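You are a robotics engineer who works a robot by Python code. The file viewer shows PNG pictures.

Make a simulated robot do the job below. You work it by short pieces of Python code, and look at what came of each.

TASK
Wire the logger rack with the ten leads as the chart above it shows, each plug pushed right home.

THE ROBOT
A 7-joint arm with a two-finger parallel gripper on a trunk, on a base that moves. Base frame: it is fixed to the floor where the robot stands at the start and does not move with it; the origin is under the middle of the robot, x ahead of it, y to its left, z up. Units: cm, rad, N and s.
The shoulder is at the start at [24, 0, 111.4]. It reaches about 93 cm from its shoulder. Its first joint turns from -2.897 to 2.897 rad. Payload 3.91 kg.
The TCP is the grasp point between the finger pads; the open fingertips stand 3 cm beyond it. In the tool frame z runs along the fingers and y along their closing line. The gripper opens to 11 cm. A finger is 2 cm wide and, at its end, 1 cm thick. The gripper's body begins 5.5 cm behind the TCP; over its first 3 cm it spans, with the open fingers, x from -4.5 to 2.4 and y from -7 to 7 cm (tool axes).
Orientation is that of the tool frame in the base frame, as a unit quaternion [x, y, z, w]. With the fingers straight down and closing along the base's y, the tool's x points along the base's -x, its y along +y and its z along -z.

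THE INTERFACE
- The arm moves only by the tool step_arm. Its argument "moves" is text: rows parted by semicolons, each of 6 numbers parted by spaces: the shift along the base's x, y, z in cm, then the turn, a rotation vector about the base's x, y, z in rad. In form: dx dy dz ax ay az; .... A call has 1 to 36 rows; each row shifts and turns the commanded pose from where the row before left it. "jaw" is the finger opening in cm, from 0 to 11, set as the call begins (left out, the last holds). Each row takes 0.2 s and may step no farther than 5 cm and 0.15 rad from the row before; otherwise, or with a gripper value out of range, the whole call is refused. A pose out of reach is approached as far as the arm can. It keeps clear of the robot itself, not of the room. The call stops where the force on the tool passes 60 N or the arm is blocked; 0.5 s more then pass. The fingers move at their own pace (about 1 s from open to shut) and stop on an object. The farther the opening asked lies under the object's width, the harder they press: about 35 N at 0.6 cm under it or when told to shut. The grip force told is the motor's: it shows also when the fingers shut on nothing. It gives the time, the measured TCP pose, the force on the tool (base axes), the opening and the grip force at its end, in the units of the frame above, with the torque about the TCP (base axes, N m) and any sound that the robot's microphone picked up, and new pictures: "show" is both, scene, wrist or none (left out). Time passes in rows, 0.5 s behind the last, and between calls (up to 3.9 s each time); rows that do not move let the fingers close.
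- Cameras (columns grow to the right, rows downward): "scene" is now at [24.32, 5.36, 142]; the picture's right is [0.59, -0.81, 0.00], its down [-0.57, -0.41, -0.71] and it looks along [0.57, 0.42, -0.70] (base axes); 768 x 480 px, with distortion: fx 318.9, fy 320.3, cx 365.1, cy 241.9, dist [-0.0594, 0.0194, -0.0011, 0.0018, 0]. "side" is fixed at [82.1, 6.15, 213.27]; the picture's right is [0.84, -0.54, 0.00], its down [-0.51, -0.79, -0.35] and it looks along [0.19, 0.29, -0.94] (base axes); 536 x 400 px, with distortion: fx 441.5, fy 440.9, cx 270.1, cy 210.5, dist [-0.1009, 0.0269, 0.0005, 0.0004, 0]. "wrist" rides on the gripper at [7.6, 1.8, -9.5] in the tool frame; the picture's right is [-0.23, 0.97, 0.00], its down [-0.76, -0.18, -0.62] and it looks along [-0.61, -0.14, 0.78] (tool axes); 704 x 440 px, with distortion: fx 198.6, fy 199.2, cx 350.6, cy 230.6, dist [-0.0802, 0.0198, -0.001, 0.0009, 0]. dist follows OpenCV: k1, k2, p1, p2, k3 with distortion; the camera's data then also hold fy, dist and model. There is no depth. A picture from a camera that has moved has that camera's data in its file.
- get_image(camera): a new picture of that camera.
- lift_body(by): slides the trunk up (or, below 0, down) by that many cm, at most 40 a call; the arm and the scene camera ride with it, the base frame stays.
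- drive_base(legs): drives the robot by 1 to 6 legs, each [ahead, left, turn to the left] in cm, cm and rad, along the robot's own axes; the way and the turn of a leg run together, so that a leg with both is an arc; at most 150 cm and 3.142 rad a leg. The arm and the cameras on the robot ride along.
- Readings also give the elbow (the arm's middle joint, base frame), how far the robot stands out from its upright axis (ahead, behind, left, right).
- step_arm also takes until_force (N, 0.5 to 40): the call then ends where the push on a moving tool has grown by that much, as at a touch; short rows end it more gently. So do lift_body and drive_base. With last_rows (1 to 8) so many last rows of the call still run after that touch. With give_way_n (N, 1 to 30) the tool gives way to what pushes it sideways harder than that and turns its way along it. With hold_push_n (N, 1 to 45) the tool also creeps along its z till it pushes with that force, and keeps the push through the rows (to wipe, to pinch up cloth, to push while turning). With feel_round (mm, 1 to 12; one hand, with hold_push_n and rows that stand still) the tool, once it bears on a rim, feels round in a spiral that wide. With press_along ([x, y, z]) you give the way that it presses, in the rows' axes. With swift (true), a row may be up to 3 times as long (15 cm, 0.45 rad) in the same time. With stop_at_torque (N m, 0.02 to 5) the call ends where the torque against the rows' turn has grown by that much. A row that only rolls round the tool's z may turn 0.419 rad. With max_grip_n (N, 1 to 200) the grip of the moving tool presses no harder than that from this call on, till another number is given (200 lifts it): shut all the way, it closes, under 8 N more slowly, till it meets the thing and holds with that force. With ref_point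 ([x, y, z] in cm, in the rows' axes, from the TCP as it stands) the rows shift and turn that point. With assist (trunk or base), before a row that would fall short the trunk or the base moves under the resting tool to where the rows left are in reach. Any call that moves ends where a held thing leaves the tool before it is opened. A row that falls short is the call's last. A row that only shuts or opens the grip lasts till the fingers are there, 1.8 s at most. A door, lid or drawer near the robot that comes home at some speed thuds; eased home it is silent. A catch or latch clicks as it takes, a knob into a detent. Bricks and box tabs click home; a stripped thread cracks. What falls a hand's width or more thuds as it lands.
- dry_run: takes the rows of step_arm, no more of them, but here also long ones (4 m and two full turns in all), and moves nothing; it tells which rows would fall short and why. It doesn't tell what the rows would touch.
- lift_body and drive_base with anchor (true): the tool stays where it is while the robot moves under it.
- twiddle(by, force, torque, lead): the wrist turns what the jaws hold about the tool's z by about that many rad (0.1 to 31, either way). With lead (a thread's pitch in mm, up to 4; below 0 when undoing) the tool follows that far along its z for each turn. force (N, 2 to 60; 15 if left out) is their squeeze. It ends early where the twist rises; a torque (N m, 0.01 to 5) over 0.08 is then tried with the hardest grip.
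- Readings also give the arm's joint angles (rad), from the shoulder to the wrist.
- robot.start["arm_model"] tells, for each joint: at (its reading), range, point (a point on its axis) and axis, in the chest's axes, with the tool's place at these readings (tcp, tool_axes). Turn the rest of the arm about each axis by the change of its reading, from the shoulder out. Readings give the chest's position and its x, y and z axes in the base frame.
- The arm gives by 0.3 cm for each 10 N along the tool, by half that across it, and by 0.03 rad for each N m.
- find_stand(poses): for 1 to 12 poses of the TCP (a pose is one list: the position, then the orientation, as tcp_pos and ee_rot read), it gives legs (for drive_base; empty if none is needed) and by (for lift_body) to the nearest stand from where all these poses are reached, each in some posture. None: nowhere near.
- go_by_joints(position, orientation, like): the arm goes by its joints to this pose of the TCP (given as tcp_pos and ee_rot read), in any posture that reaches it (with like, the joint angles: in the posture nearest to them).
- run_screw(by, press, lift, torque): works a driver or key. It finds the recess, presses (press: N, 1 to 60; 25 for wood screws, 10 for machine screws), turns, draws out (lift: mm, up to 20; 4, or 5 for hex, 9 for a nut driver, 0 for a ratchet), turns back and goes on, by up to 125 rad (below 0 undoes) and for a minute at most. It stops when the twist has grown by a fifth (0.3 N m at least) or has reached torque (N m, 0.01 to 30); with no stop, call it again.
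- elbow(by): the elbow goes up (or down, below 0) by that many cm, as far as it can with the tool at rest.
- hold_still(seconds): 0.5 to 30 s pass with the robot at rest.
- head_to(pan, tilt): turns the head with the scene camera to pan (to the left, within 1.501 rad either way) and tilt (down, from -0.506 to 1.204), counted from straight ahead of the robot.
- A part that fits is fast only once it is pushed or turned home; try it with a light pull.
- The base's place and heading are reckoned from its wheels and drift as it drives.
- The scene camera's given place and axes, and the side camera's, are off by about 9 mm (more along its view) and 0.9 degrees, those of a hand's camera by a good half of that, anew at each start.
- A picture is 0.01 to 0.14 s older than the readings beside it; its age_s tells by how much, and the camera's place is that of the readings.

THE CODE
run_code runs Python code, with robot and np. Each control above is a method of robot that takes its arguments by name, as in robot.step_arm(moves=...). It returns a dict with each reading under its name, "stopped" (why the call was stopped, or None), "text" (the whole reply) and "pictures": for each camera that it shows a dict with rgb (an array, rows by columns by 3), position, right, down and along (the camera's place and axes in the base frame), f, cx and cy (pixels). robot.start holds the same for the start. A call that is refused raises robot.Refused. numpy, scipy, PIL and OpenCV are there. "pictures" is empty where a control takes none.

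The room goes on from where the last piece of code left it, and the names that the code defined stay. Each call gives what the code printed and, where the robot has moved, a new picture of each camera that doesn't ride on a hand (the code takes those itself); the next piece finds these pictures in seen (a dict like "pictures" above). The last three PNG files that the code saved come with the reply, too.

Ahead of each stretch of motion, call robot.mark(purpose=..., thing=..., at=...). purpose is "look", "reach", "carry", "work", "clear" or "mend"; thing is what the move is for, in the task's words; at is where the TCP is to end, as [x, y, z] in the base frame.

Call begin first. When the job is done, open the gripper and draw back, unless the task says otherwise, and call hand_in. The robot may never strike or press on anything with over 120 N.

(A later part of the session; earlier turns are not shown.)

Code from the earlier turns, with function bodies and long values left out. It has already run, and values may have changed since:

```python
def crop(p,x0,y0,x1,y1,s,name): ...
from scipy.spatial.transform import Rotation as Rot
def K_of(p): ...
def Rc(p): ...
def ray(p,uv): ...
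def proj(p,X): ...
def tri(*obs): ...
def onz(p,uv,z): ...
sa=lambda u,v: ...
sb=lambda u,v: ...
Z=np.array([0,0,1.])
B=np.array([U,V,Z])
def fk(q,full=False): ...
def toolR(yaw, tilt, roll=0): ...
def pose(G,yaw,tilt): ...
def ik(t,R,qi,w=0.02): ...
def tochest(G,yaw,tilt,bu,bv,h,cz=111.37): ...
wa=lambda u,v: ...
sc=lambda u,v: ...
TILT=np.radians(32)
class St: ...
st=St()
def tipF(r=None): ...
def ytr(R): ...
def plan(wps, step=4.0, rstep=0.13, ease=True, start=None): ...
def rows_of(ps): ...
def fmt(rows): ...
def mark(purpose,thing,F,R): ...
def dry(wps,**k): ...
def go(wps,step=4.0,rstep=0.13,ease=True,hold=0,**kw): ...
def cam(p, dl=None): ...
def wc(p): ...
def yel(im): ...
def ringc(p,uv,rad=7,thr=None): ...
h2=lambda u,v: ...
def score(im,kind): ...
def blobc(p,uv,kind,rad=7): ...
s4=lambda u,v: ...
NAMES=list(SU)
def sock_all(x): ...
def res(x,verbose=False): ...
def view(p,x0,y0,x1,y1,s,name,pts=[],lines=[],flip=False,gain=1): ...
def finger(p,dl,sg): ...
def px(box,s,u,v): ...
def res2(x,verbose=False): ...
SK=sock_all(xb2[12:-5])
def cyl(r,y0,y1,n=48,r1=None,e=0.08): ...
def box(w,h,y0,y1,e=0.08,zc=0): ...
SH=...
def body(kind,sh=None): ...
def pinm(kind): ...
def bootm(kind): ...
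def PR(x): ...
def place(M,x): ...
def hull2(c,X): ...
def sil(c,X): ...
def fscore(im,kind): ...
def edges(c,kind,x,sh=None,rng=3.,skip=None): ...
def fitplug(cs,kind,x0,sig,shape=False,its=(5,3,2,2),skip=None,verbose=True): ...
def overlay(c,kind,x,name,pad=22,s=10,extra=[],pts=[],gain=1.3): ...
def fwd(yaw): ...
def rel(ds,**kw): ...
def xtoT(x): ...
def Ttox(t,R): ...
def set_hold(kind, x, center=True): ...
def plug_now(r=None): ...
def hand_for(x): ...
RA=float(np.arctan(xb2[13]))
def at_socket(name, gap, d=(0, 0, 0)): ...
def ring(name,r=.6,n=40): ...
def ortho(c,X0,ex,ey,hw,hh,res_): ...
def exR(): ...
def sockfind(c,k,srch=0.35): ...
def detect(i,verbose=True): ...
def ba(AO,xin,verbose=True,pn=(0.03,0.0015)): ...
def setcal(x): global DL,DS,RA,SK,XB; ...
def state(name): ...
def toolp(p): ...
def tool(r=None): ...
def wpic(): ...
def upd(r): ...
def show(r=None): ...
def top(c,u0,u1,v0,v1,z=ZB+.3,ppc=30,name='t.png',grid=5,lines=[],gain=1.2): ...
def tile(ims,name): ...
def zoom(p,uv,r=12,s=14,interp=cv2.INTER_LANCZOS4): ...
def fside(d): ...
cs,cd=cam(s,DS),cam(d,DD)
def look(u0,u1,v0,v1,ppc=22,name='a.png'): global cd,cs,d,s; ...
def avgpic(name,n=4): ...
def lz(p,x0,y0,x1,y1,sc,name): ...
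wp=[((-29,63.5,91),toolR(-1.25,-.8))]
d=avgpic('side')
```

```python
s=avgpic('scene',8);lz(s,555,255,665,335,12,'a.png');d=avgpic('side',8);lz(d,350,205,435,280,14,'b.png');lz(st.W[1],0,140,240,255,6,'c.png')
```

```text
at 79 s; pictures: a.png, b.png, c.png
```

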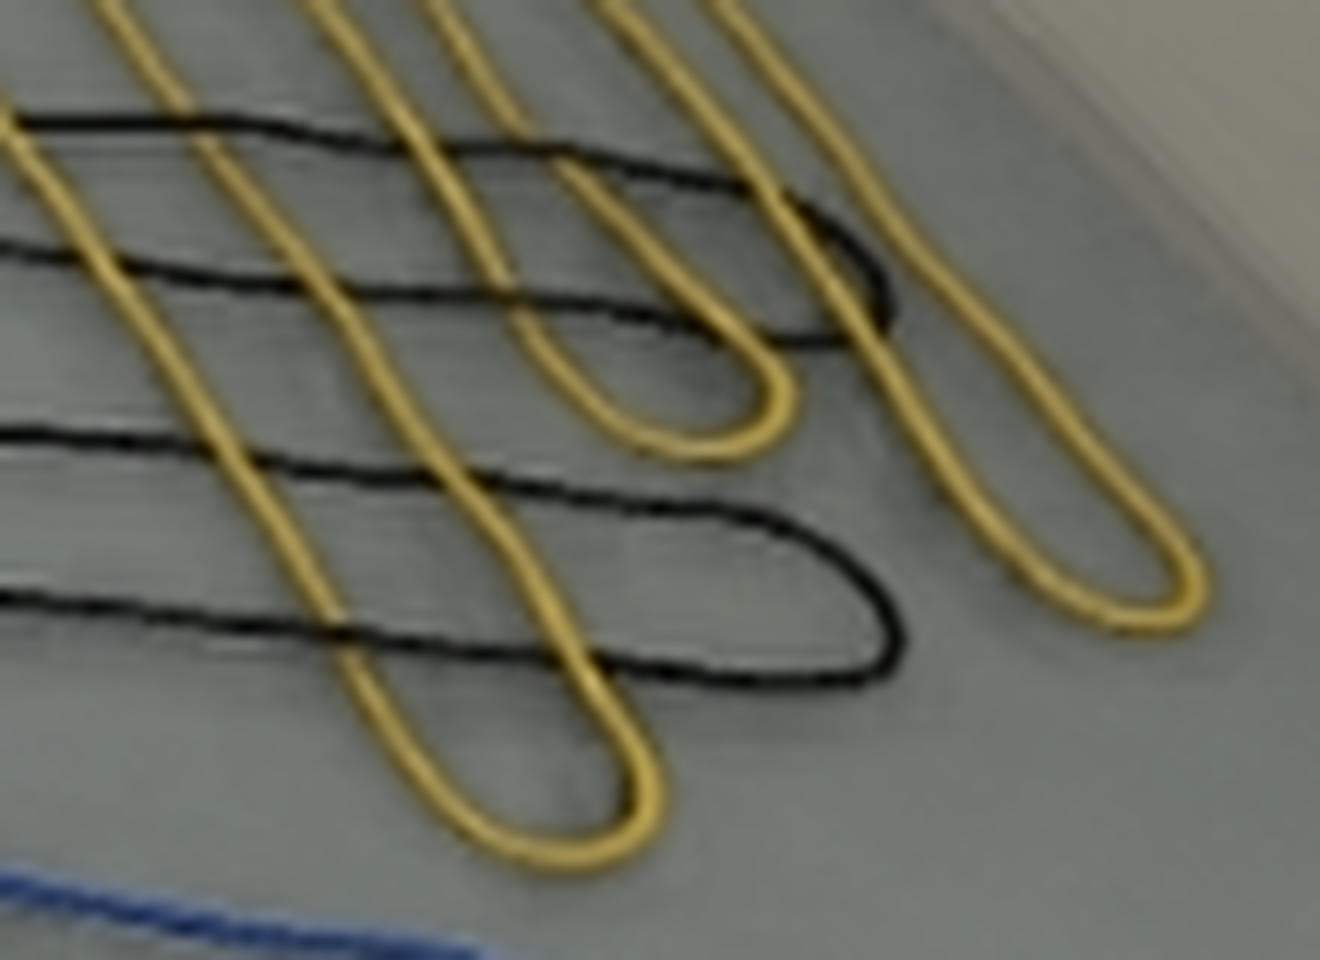

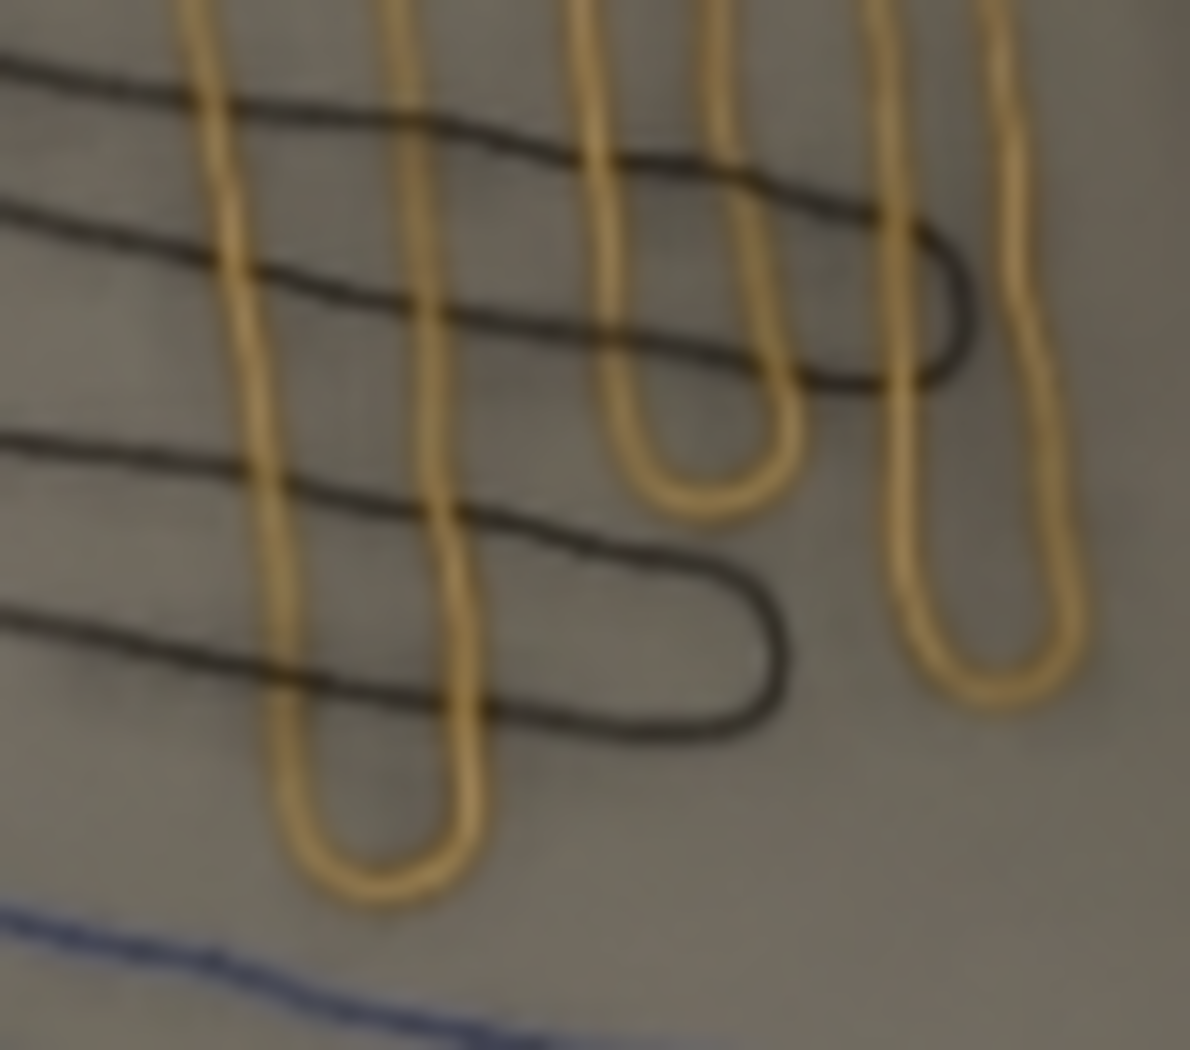

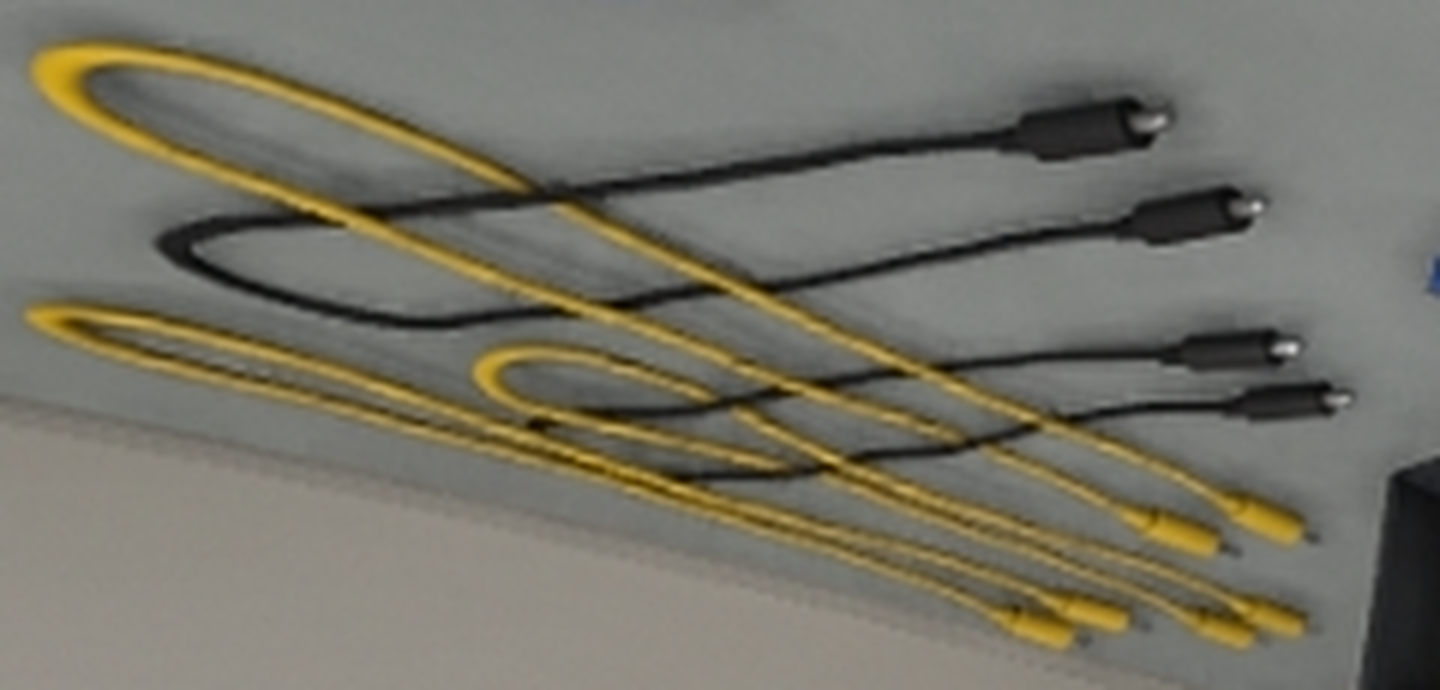

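```python
wp=[((-22,65,104),toolR(-1.2,-.7)),((-8,68,114),toolR(-.9,-.6)),((30,76,114),toolR(-.2,-.5)),((46,82,111),toolR(0,-.5))]
print(dry(wp+[((46,76,96),toolR(0,-.35)),((46,68,83),toolR(0,-.1))]))
mark('carry','second yellow lead',(46,68,83),toolR(0,-.1))
go(wp,step=4)
look(10,70,55,105,ppc=20);lz(d,80,190,260,340,7,'b.png')
```

```text
every row is in reach
#31 F [ 46.07  82.15 110.97] ytr [-0.    -0.495  0.004] f [ 0.4  0.5 -1.1] w 0.26 g 34.9 q [ 0.36  1.99 -1.47  1.52 -0.76  2.01 -2.22] ez 126
at 87 s; pictures: scene, side, a.png, b.png
```

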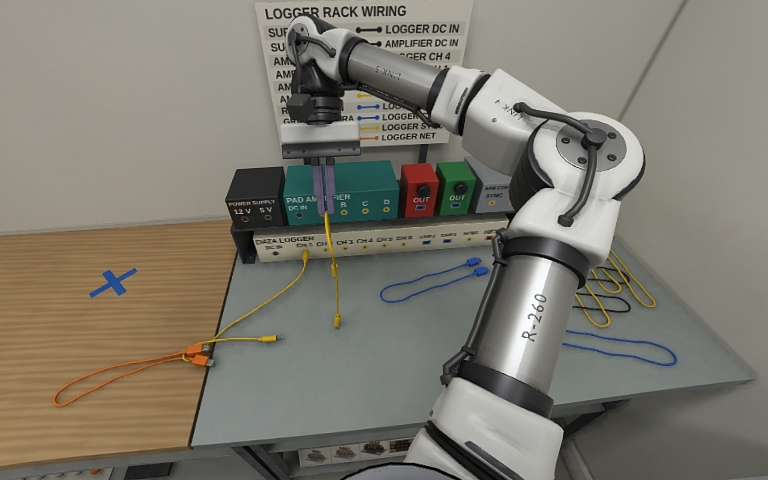

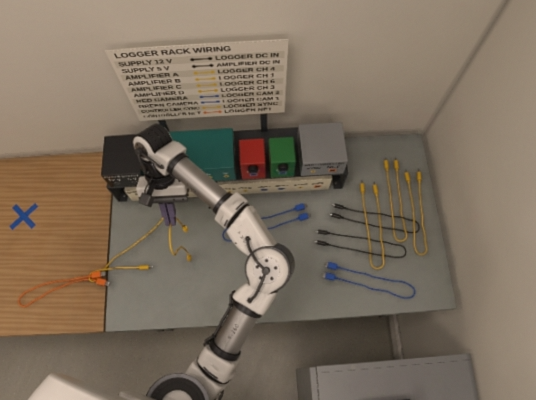

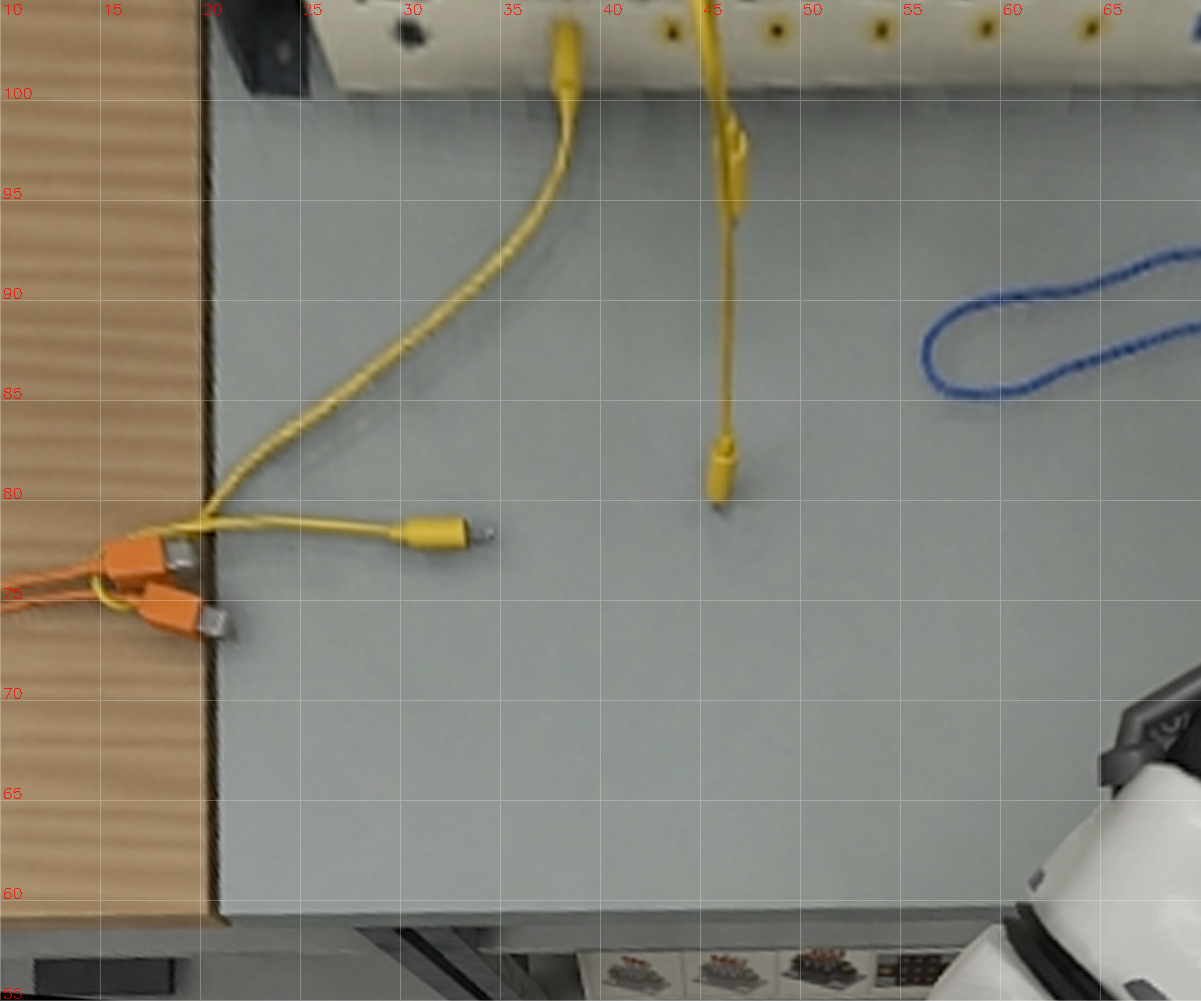

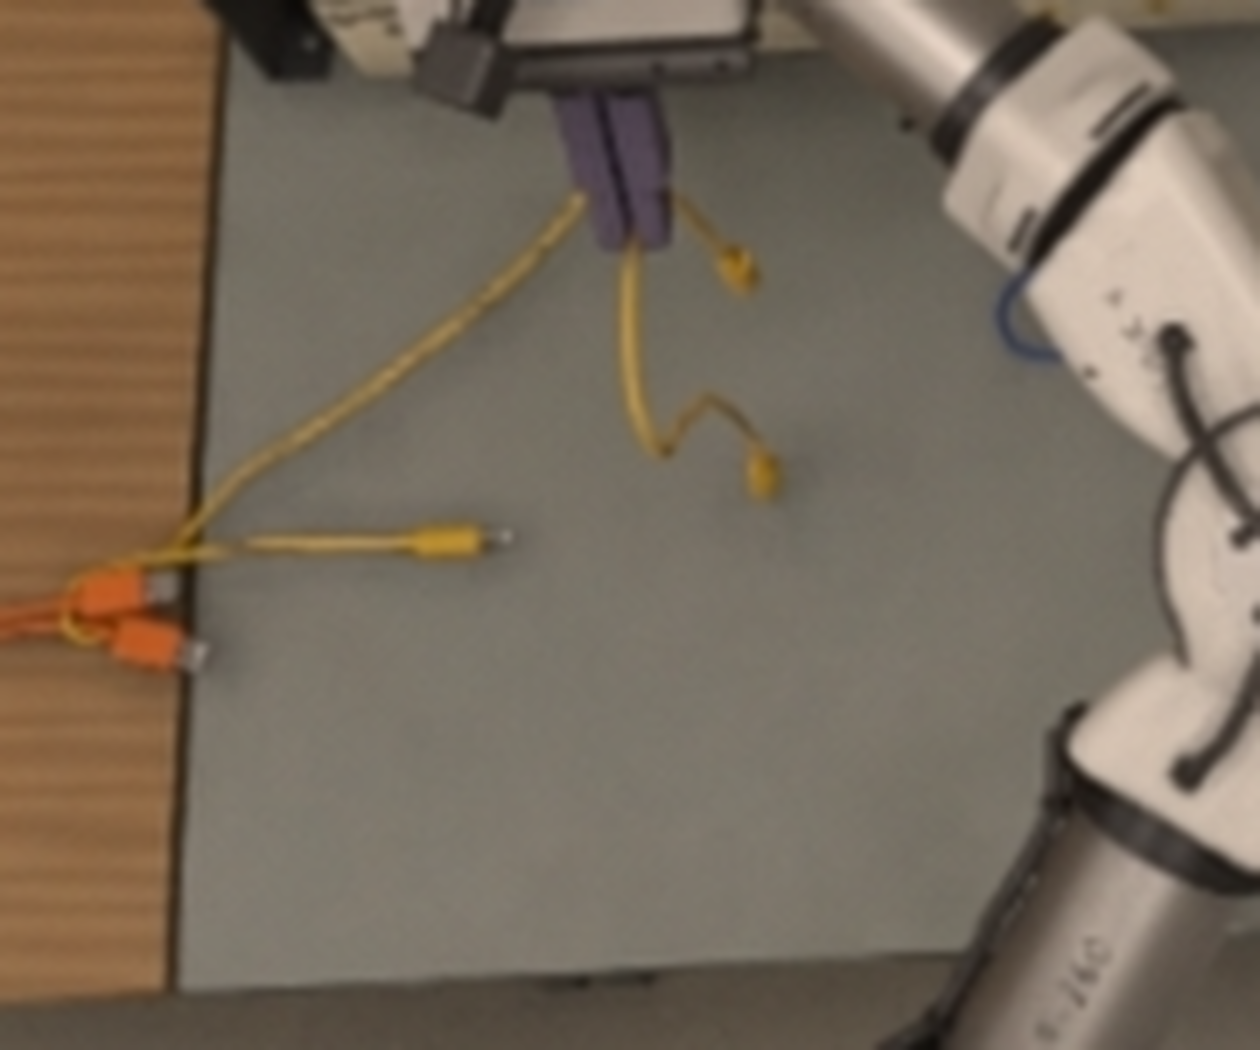

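```python
wp=[((47,88,113),toolR(.35,-.3)),((47,83,107),toolR(.4,-.3)),((47,75,96),toolR(.35,-.25)),((47,69.5,85),toolR(.25,-.1)),((47,69,82.9),toolR(.2,-.05))]
print(dry(wp,step=2.5))
go(wp,step=2.5)
look(10,70,55,105,ppc=20);lz(st.p,0,0,704,440,2,'b.png')
```

```text
every row is in reach
#32 F [46.94 68.81 82.66] ytr [ 0.206 -0.055  0.001] f [ 0.  -0.1  0.3] w 0.29 g 35.4 q [ 0.68  1.77 -1.81  2.47 -1.58  1.28 -1.98] ez 117
at 91 s; pictures: scene, side, a.png, b.png
```

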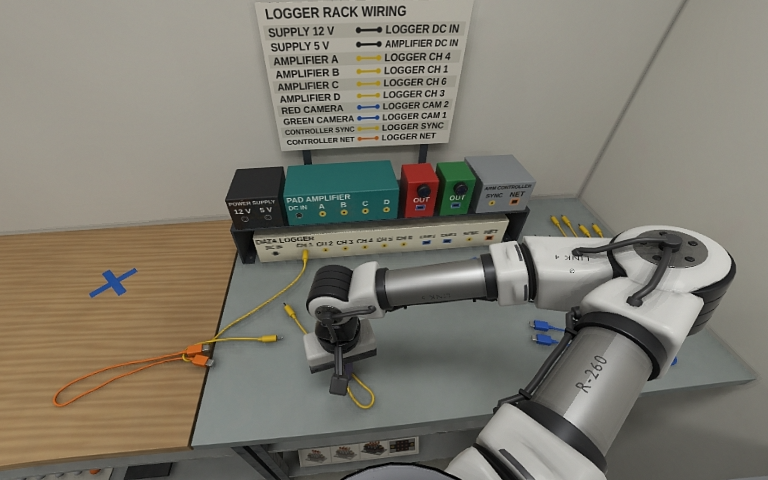

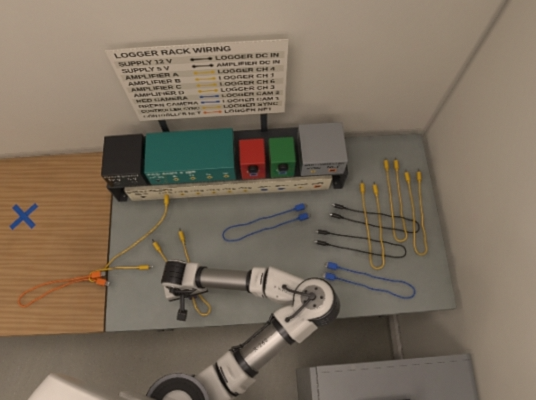

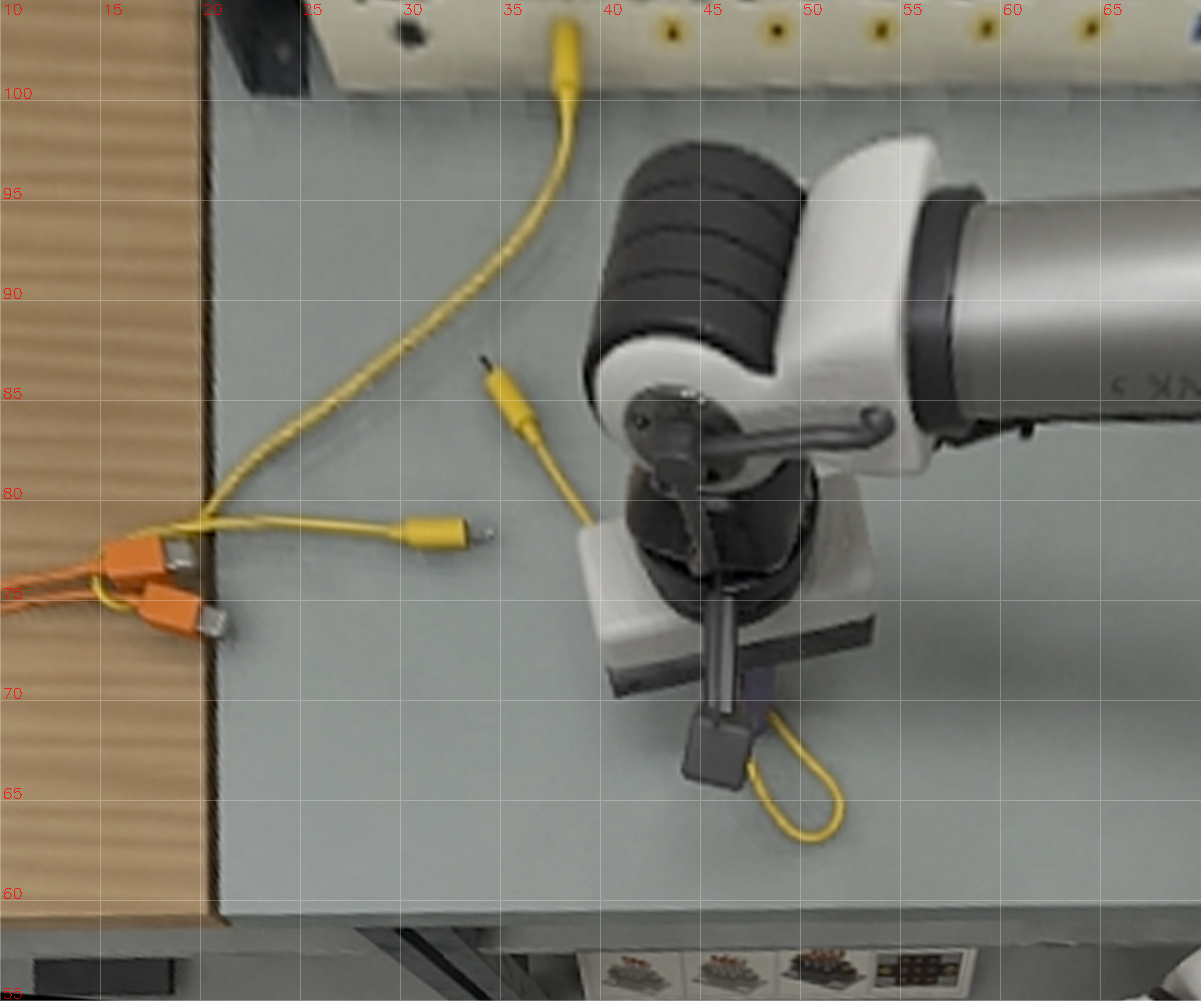

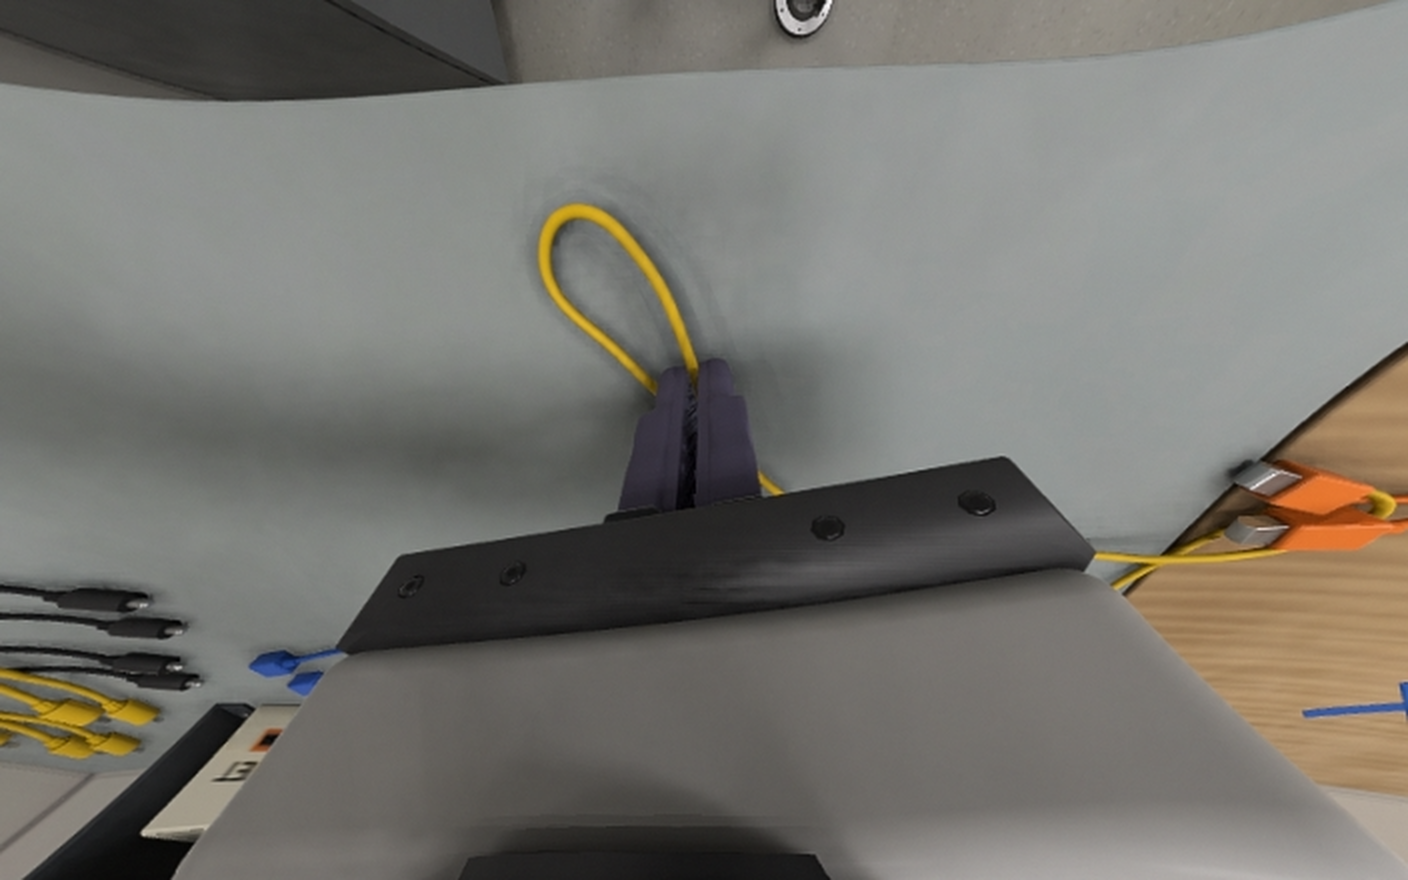

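```python
ZB=82.05
def hover_for(x,tilt=TILT,back=1.15,h=4.5,lag=1.5):
    G=x[:3]-back*fwd(x[3]);return np.r_[G[:2]-lag*fwd(x[3])[:2],ZB+.5+h],toolR(x[3],tilt)
def coarse(c,tip,rear,kind):
    z=ZB+SH[kind]['h']/2;a,b=onz(c,tip,z),onz(c,rear,z);yaw=np.arctan2(-(a-b)[0],(a-b)[1])
    return np.r_[(a+b)/2+fwd(yaw)*SH[kind]['L']/2,yaw,0,0]
x=fitplug([cd],'y',coarse(cd,(180.5,229),(182.5,238),'y'),[.5,.5,.01,.2,.001,.001],its=(3,2,2));overlay(cd,'y',x,'a.png',pad=15,s=16)
H=hover_for(x)
mark('clear','second yellow lead',(47,69,86),tool()[1]);rel([[0,0,0]],jaw=1.3)
mark('reach','yellow lead for LOGGER CH 3',*H)
go([(tipF()+[0,1,3.5],tool()[1]),H],jaw=None) if False else None
R0_=tool()[1];go([(tipF()+[0,1,3.5],R0_),H])
x=fitplug([wc(st.p)],'y',x,[.5,.5,.02,.2,.01,.001],its=(8,5,3,2));overlay(wc(st.p),'y',x,'b.png',pad=50,s=7);
```

```text
fit [43.022 89.154 82.7    0.243  0.    -0.   ] n [21] med 0.3
#33 F [46.95 68.83 82.64] ytr [ 0.206 -0.055  0.001] f [ 0.  -0.3  0.1] w 1.28 g 0.0 q [ 0.68  1.77 -1.81  2.47 -1.58  1.28 -1.99] ez 117 
#34 F [43.68 86.48 87.12] ytr [ 0.238  0.558 -0.   ] f [-0.4 -0.2 -1.5] w 1.28 g 0.1 q [ 0.64  1.73 -1.76  2.33 -2.13  1.09 -1.9 ] ez 116 
fit [43.005 88.932 82.7    0.282  0.    -0.   ] n [67] med 0.11
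at 94 s; pictures: scene, side, a.png, b.png
```

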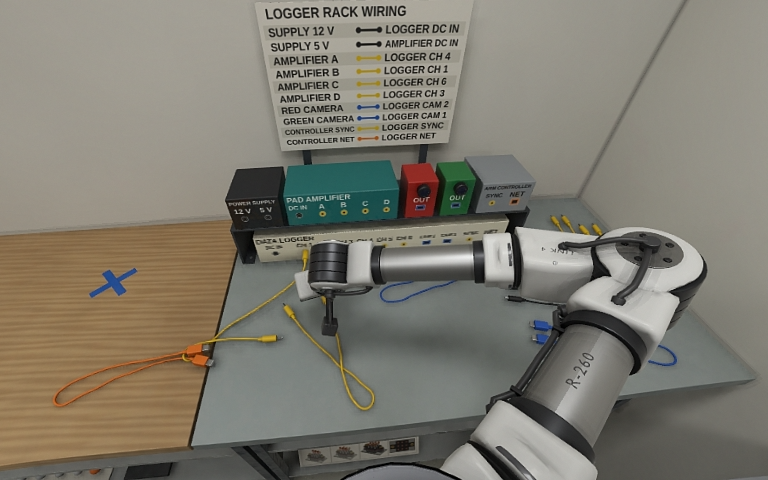

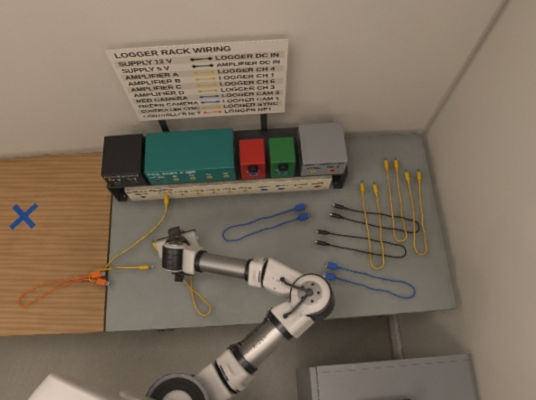

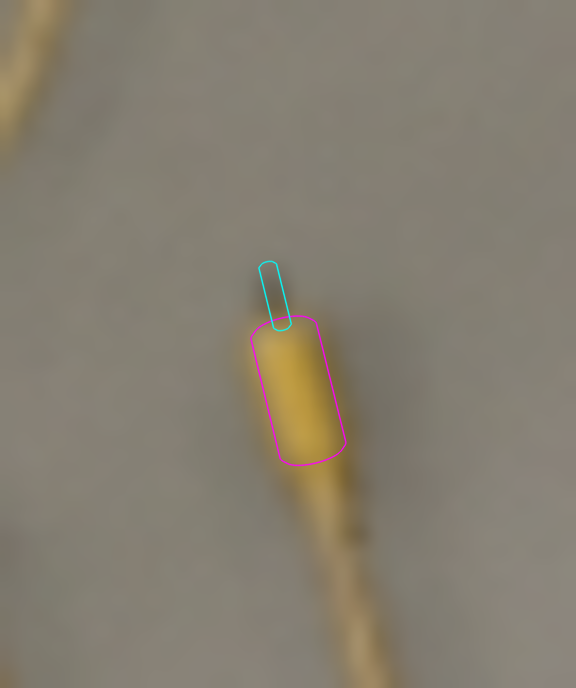

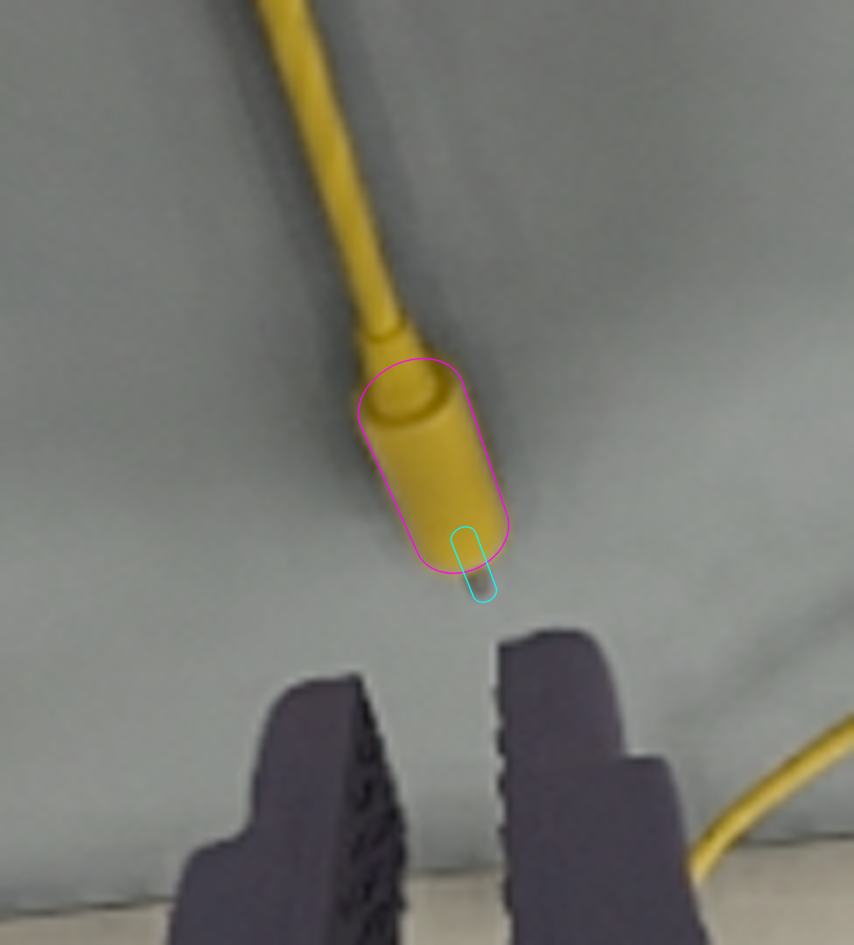

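```python
def fingermask(p):
    im=p['rgb'].astype(float);m=(im[...,2]-im[...,1]>4)&(im[...,0]-im[...,1]>-1)&(im.mean(-1)<125)&(im[...,2]-im[...,0]<30)
    return m
def ztouch(tilt): return ZB+0.03+0.8*abs(np.sin(tilt))
def pick(x,kind,tilt=TILT,back=1.15,jaw=None,dz=0.0,close=True,lat=0):
    Rg=toolR(x[3],tilt);G=x[:3]-back*fwd(x[3])+lat*np.array([np.cos(x[3]),np.sin(x[3]),0]);G[2]=ztouch(tilt)+dz
    kw={} if jaw is None else dict(jaw=jaw)
    go([(G+[0,0,1.9],Rg),(G,Rg)],step=1.2,until_force=4,**kw)
    st.xpre=np.array(x,float)
    if close: grip(kind,x)
def grip(kind,x):
    rel([[0,0,0]],jaw=0)
    if st.r['grasp_force']<25: rel([[0,0,0]])
    set_hold(kind,x);t,R=tool();print('   hold',np.round(toolR(0,ytr(R)[1])@st.hold[1]-3*toolR(0,ytr(R)[1])[:,2],2))
def heldview(name='a.png',sock=None,s=12):
    c=wc(st.p);k=st.hold[0];x=plug_now()
    L=[(sil(c,place(body(k),x)),(255,0,255)),(sil(c,place(pinm(k),x)),(0,255,255))]
    if sock: L+=[(proj(c,ring(n,.65)),(255,0,0)) for n in NAMES if abs(SK[n][0]-SK[sock][0])<9]
    return view(c,300,150,400,245,s,name,lines=L,gain=1.5)
def sockoff(name,verbose=True):
    c=wc(st.p);D=[];Wt=[]
    for k in NAMES:
        if k in st.seated: continue
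        dd=np.linalg.norm(SK[k]-SK[name])
        if dd>22: continue
        f_=sockfind(c,k)
        if f_ is not None: D.append(f_[1]);Wt.append(1/(1+(dd/8)**2));print('     ',k,np.round(f_[1][[0,2]],2),round(f_[2],2),end='') if verbose else None
    if not D: print('   no sockets seen');return np.zeros(3)
    o=np.average(D,0,Wt);print(' => off',np.round(o[[0,2]],3));return o
def carry(name,via,thing,gap=None,step=3.5):
    k=st.hold[0];F,R=hand_for(at_socket(name,gap or SH[k]['pin']+0.8));f=fwd(RA)
    mark('carry',thing+' to '+name,F,R)
    wp=[(np.array(v[0],float),R if v[1] is None else v[1]) for v in via]+[(F-2.5*f,R),(F,R)]
    t=dry(wp,step=step)
    if t!='every row is in reach': print(t);return False
    go(wp,step=step);state(name);return True
def enter(name,off,force=6,depth=0.3):
    k=st.hold[0];f=fwd(RA);du,gap,dz=state(name);F,R=hand_for(at_socket(name,0));mark('work','plug into '+name,F,R)
    rv=Rot.from_matrix(R@tool()[1].T).as_rotvec()
    c_=-(du-off@exR())*exR()-(dz-off[2])*Z;d1=max(gap-SH[k]['pin']-.35,0.05)
    n=int(np.ceil((gap-d1-depth)/.2));dd=(gap-d1-depth)/n
    rel([np.r_[c_+d1*f+3*np.cross(tool()[1][:,2],rv),rv]]+[dd*f]*n,until_force=force);return state(name)
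def home(name,force=22,extra=0.95):
    f=fwd(RA);du,gap,dz=state(name);n=int(np.ceil((gap+extra)/.17));dd=(gap+extra)/n
    r=rel([dd*f]*n,until_force=force);state(name);return r
def tug(name):
    f=fwd(RA);push=-(B@np.array(st.r['contact_force']))@f;b=max(push,0)*0.039+0.13
    g0=state(name)[1];r=rel([-b/2*f,-b/2*f,0*f,0*f]);g1=state(name)[1];return (B@np.array(r['mean force']))@f,g1
pick(x,'y',jaw=2.7)
carry('CH3',[(tipF()+[.5,1,2.6],None)],'yellow lead');off=sockoff('CH3');heldview('a.png','CH3');
```

```text
#35 F [43.35 87.99 82.48] ytr [ 0.283  0.556 -0.002] f [0.2 0.6 0.6] w 2.68 g 0.1 q [ 0.61  1.66 -1.87  2.26 -2.24  1.02 -1.93] ez 113 
#36 F [43.21 87.94 82.58] ytr [ 0.282  0.559 -0.001] f [-0.   0.3  0.6] w 1.15 g 34.5 q [ 0.61  1.66 -1.87  2.26 -2.24  1.02 -1.93] ez 113 
   hold [0.   1.   0.12]
#37 F [49.11 97.42 85.05] ytr [ 0.01   0.563 -0.   ] f [-0.7 -0.4  0.2] w 1.15 g 34.5 q [ 0.56  1.66 -1.8   1.98 -2.12  1.07 -1.92] ez 114 
   plug-socket: du 0.216 gap 2.325 dz 0.088 ang [ 0.     0.004 -0.   ]
      LDC [-0.06  0.04] 0.09      CH2 [0.03 0.03] 0.11      CH5 [0.07 0.04] 0.12      CH6 [0.08 0.04] 0.14      CAM1 [0.06 0.07] 0.16 => off [0.037 0.038]
at 99 s; pictures: scene, side, a.png
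```

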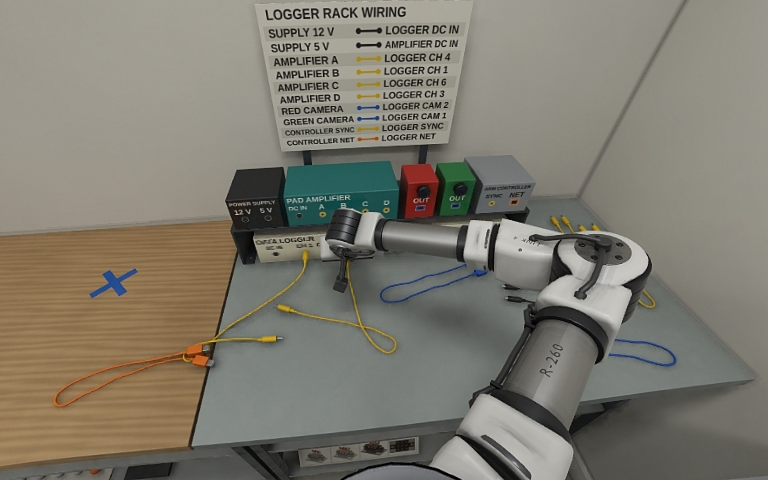

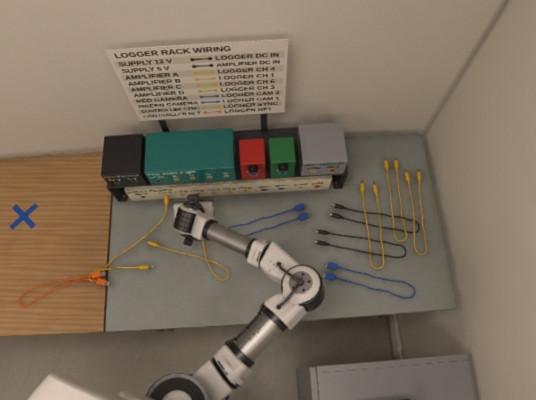

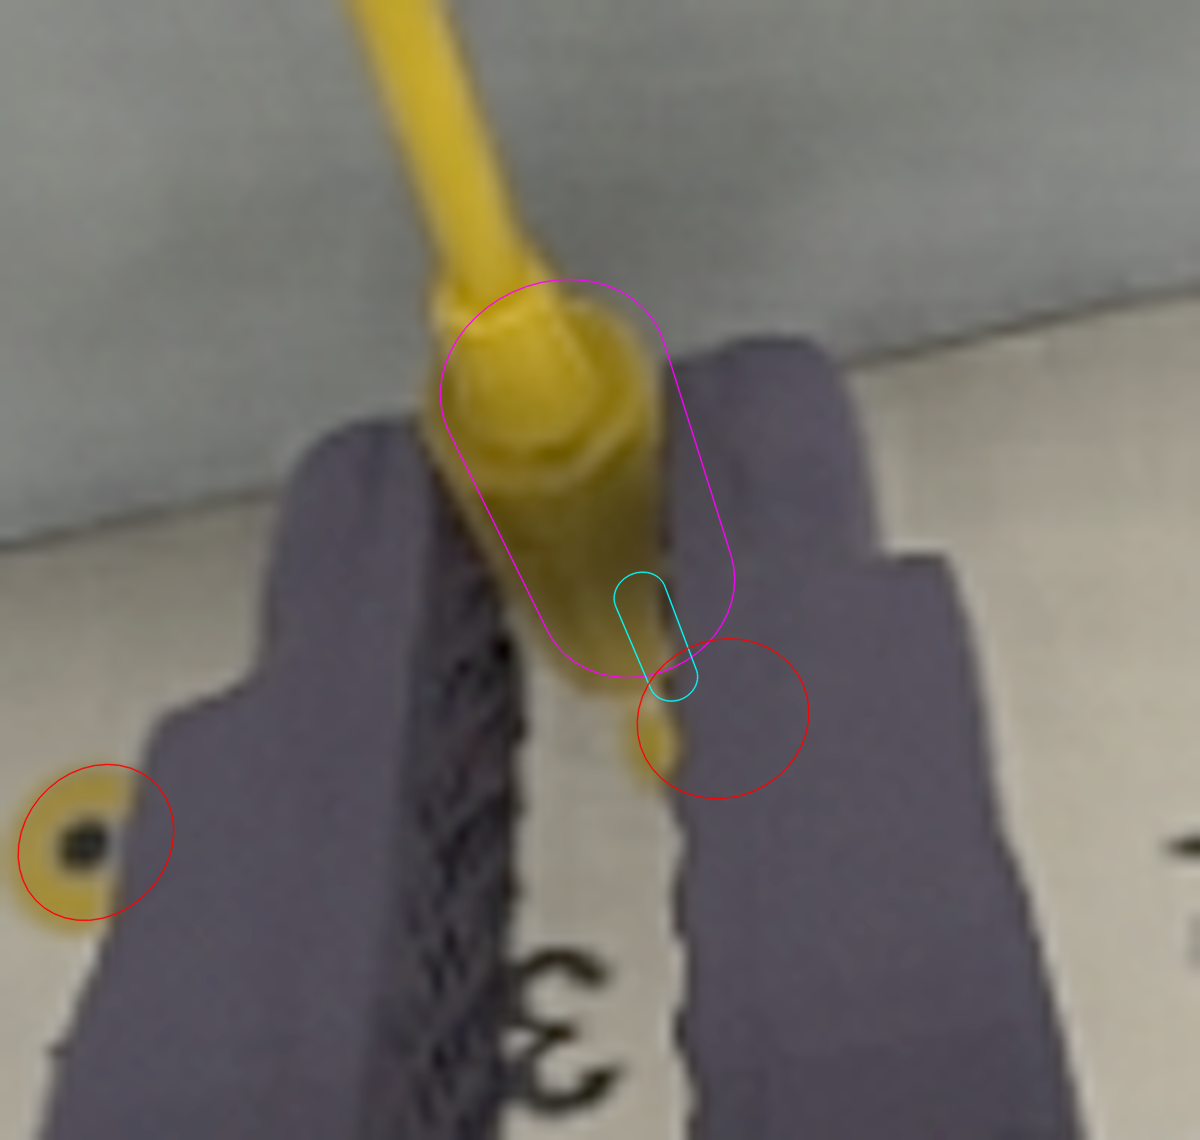

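```python
def refit(sig=(.1,.08,.2,.01,.02,.001),its=(4,3,2,2)):
    k=st.hold[0];c=wc(st.p);x0=plug_now();t,R=tool();w=st.r['width']/2+.1
    e=proj(c,np.array([[.9,w,2.9],[1,w,-2]])@R.T+t)
    def skip(q): return q[1]>e[0,1]-2 and q[0]>e[0,0]+(q[1]-e[0,1])*(e[1,0]-e[0,0])/(e[1,1]-e[0,1])-3
    x=fitplug([c],k,x0,sig,its=its,skip=skip,verbose=False);print('   refit delta',np.round(x-x0,3));set_hold(k,x,center=False);return x
refit();heldview('a.png','CH3')
du,gap,dz=enter('CH3',off)
heldview('b.png','CH3');
```

```text
refit delta [ 0.097  0.003  0.089  0.004 -0.006 -0.   ]
   plug-socket: du 0.313 gap 2.322 dz 0.178 ang [ 0.004 -0.002 -0.   ]
#38 F [48.69 99.19 84.77] ytr [ 0.008  0.564 -0.001] f [ 1.2  0.2 -1.5] w 1.15 g 35.0 q [ 0.52  1.66 -1.8   1.92 -2.1   1.06 -1.94] ez 113 ['stopped in row 9: the force on the tool changed by as much a']
   plug-socket: du -0.080 gap 0.543 dz -0.108 ang [ 0.002 -0.    -0.001]
at 101 s; pictures: scene, side, a.png, b.png
```

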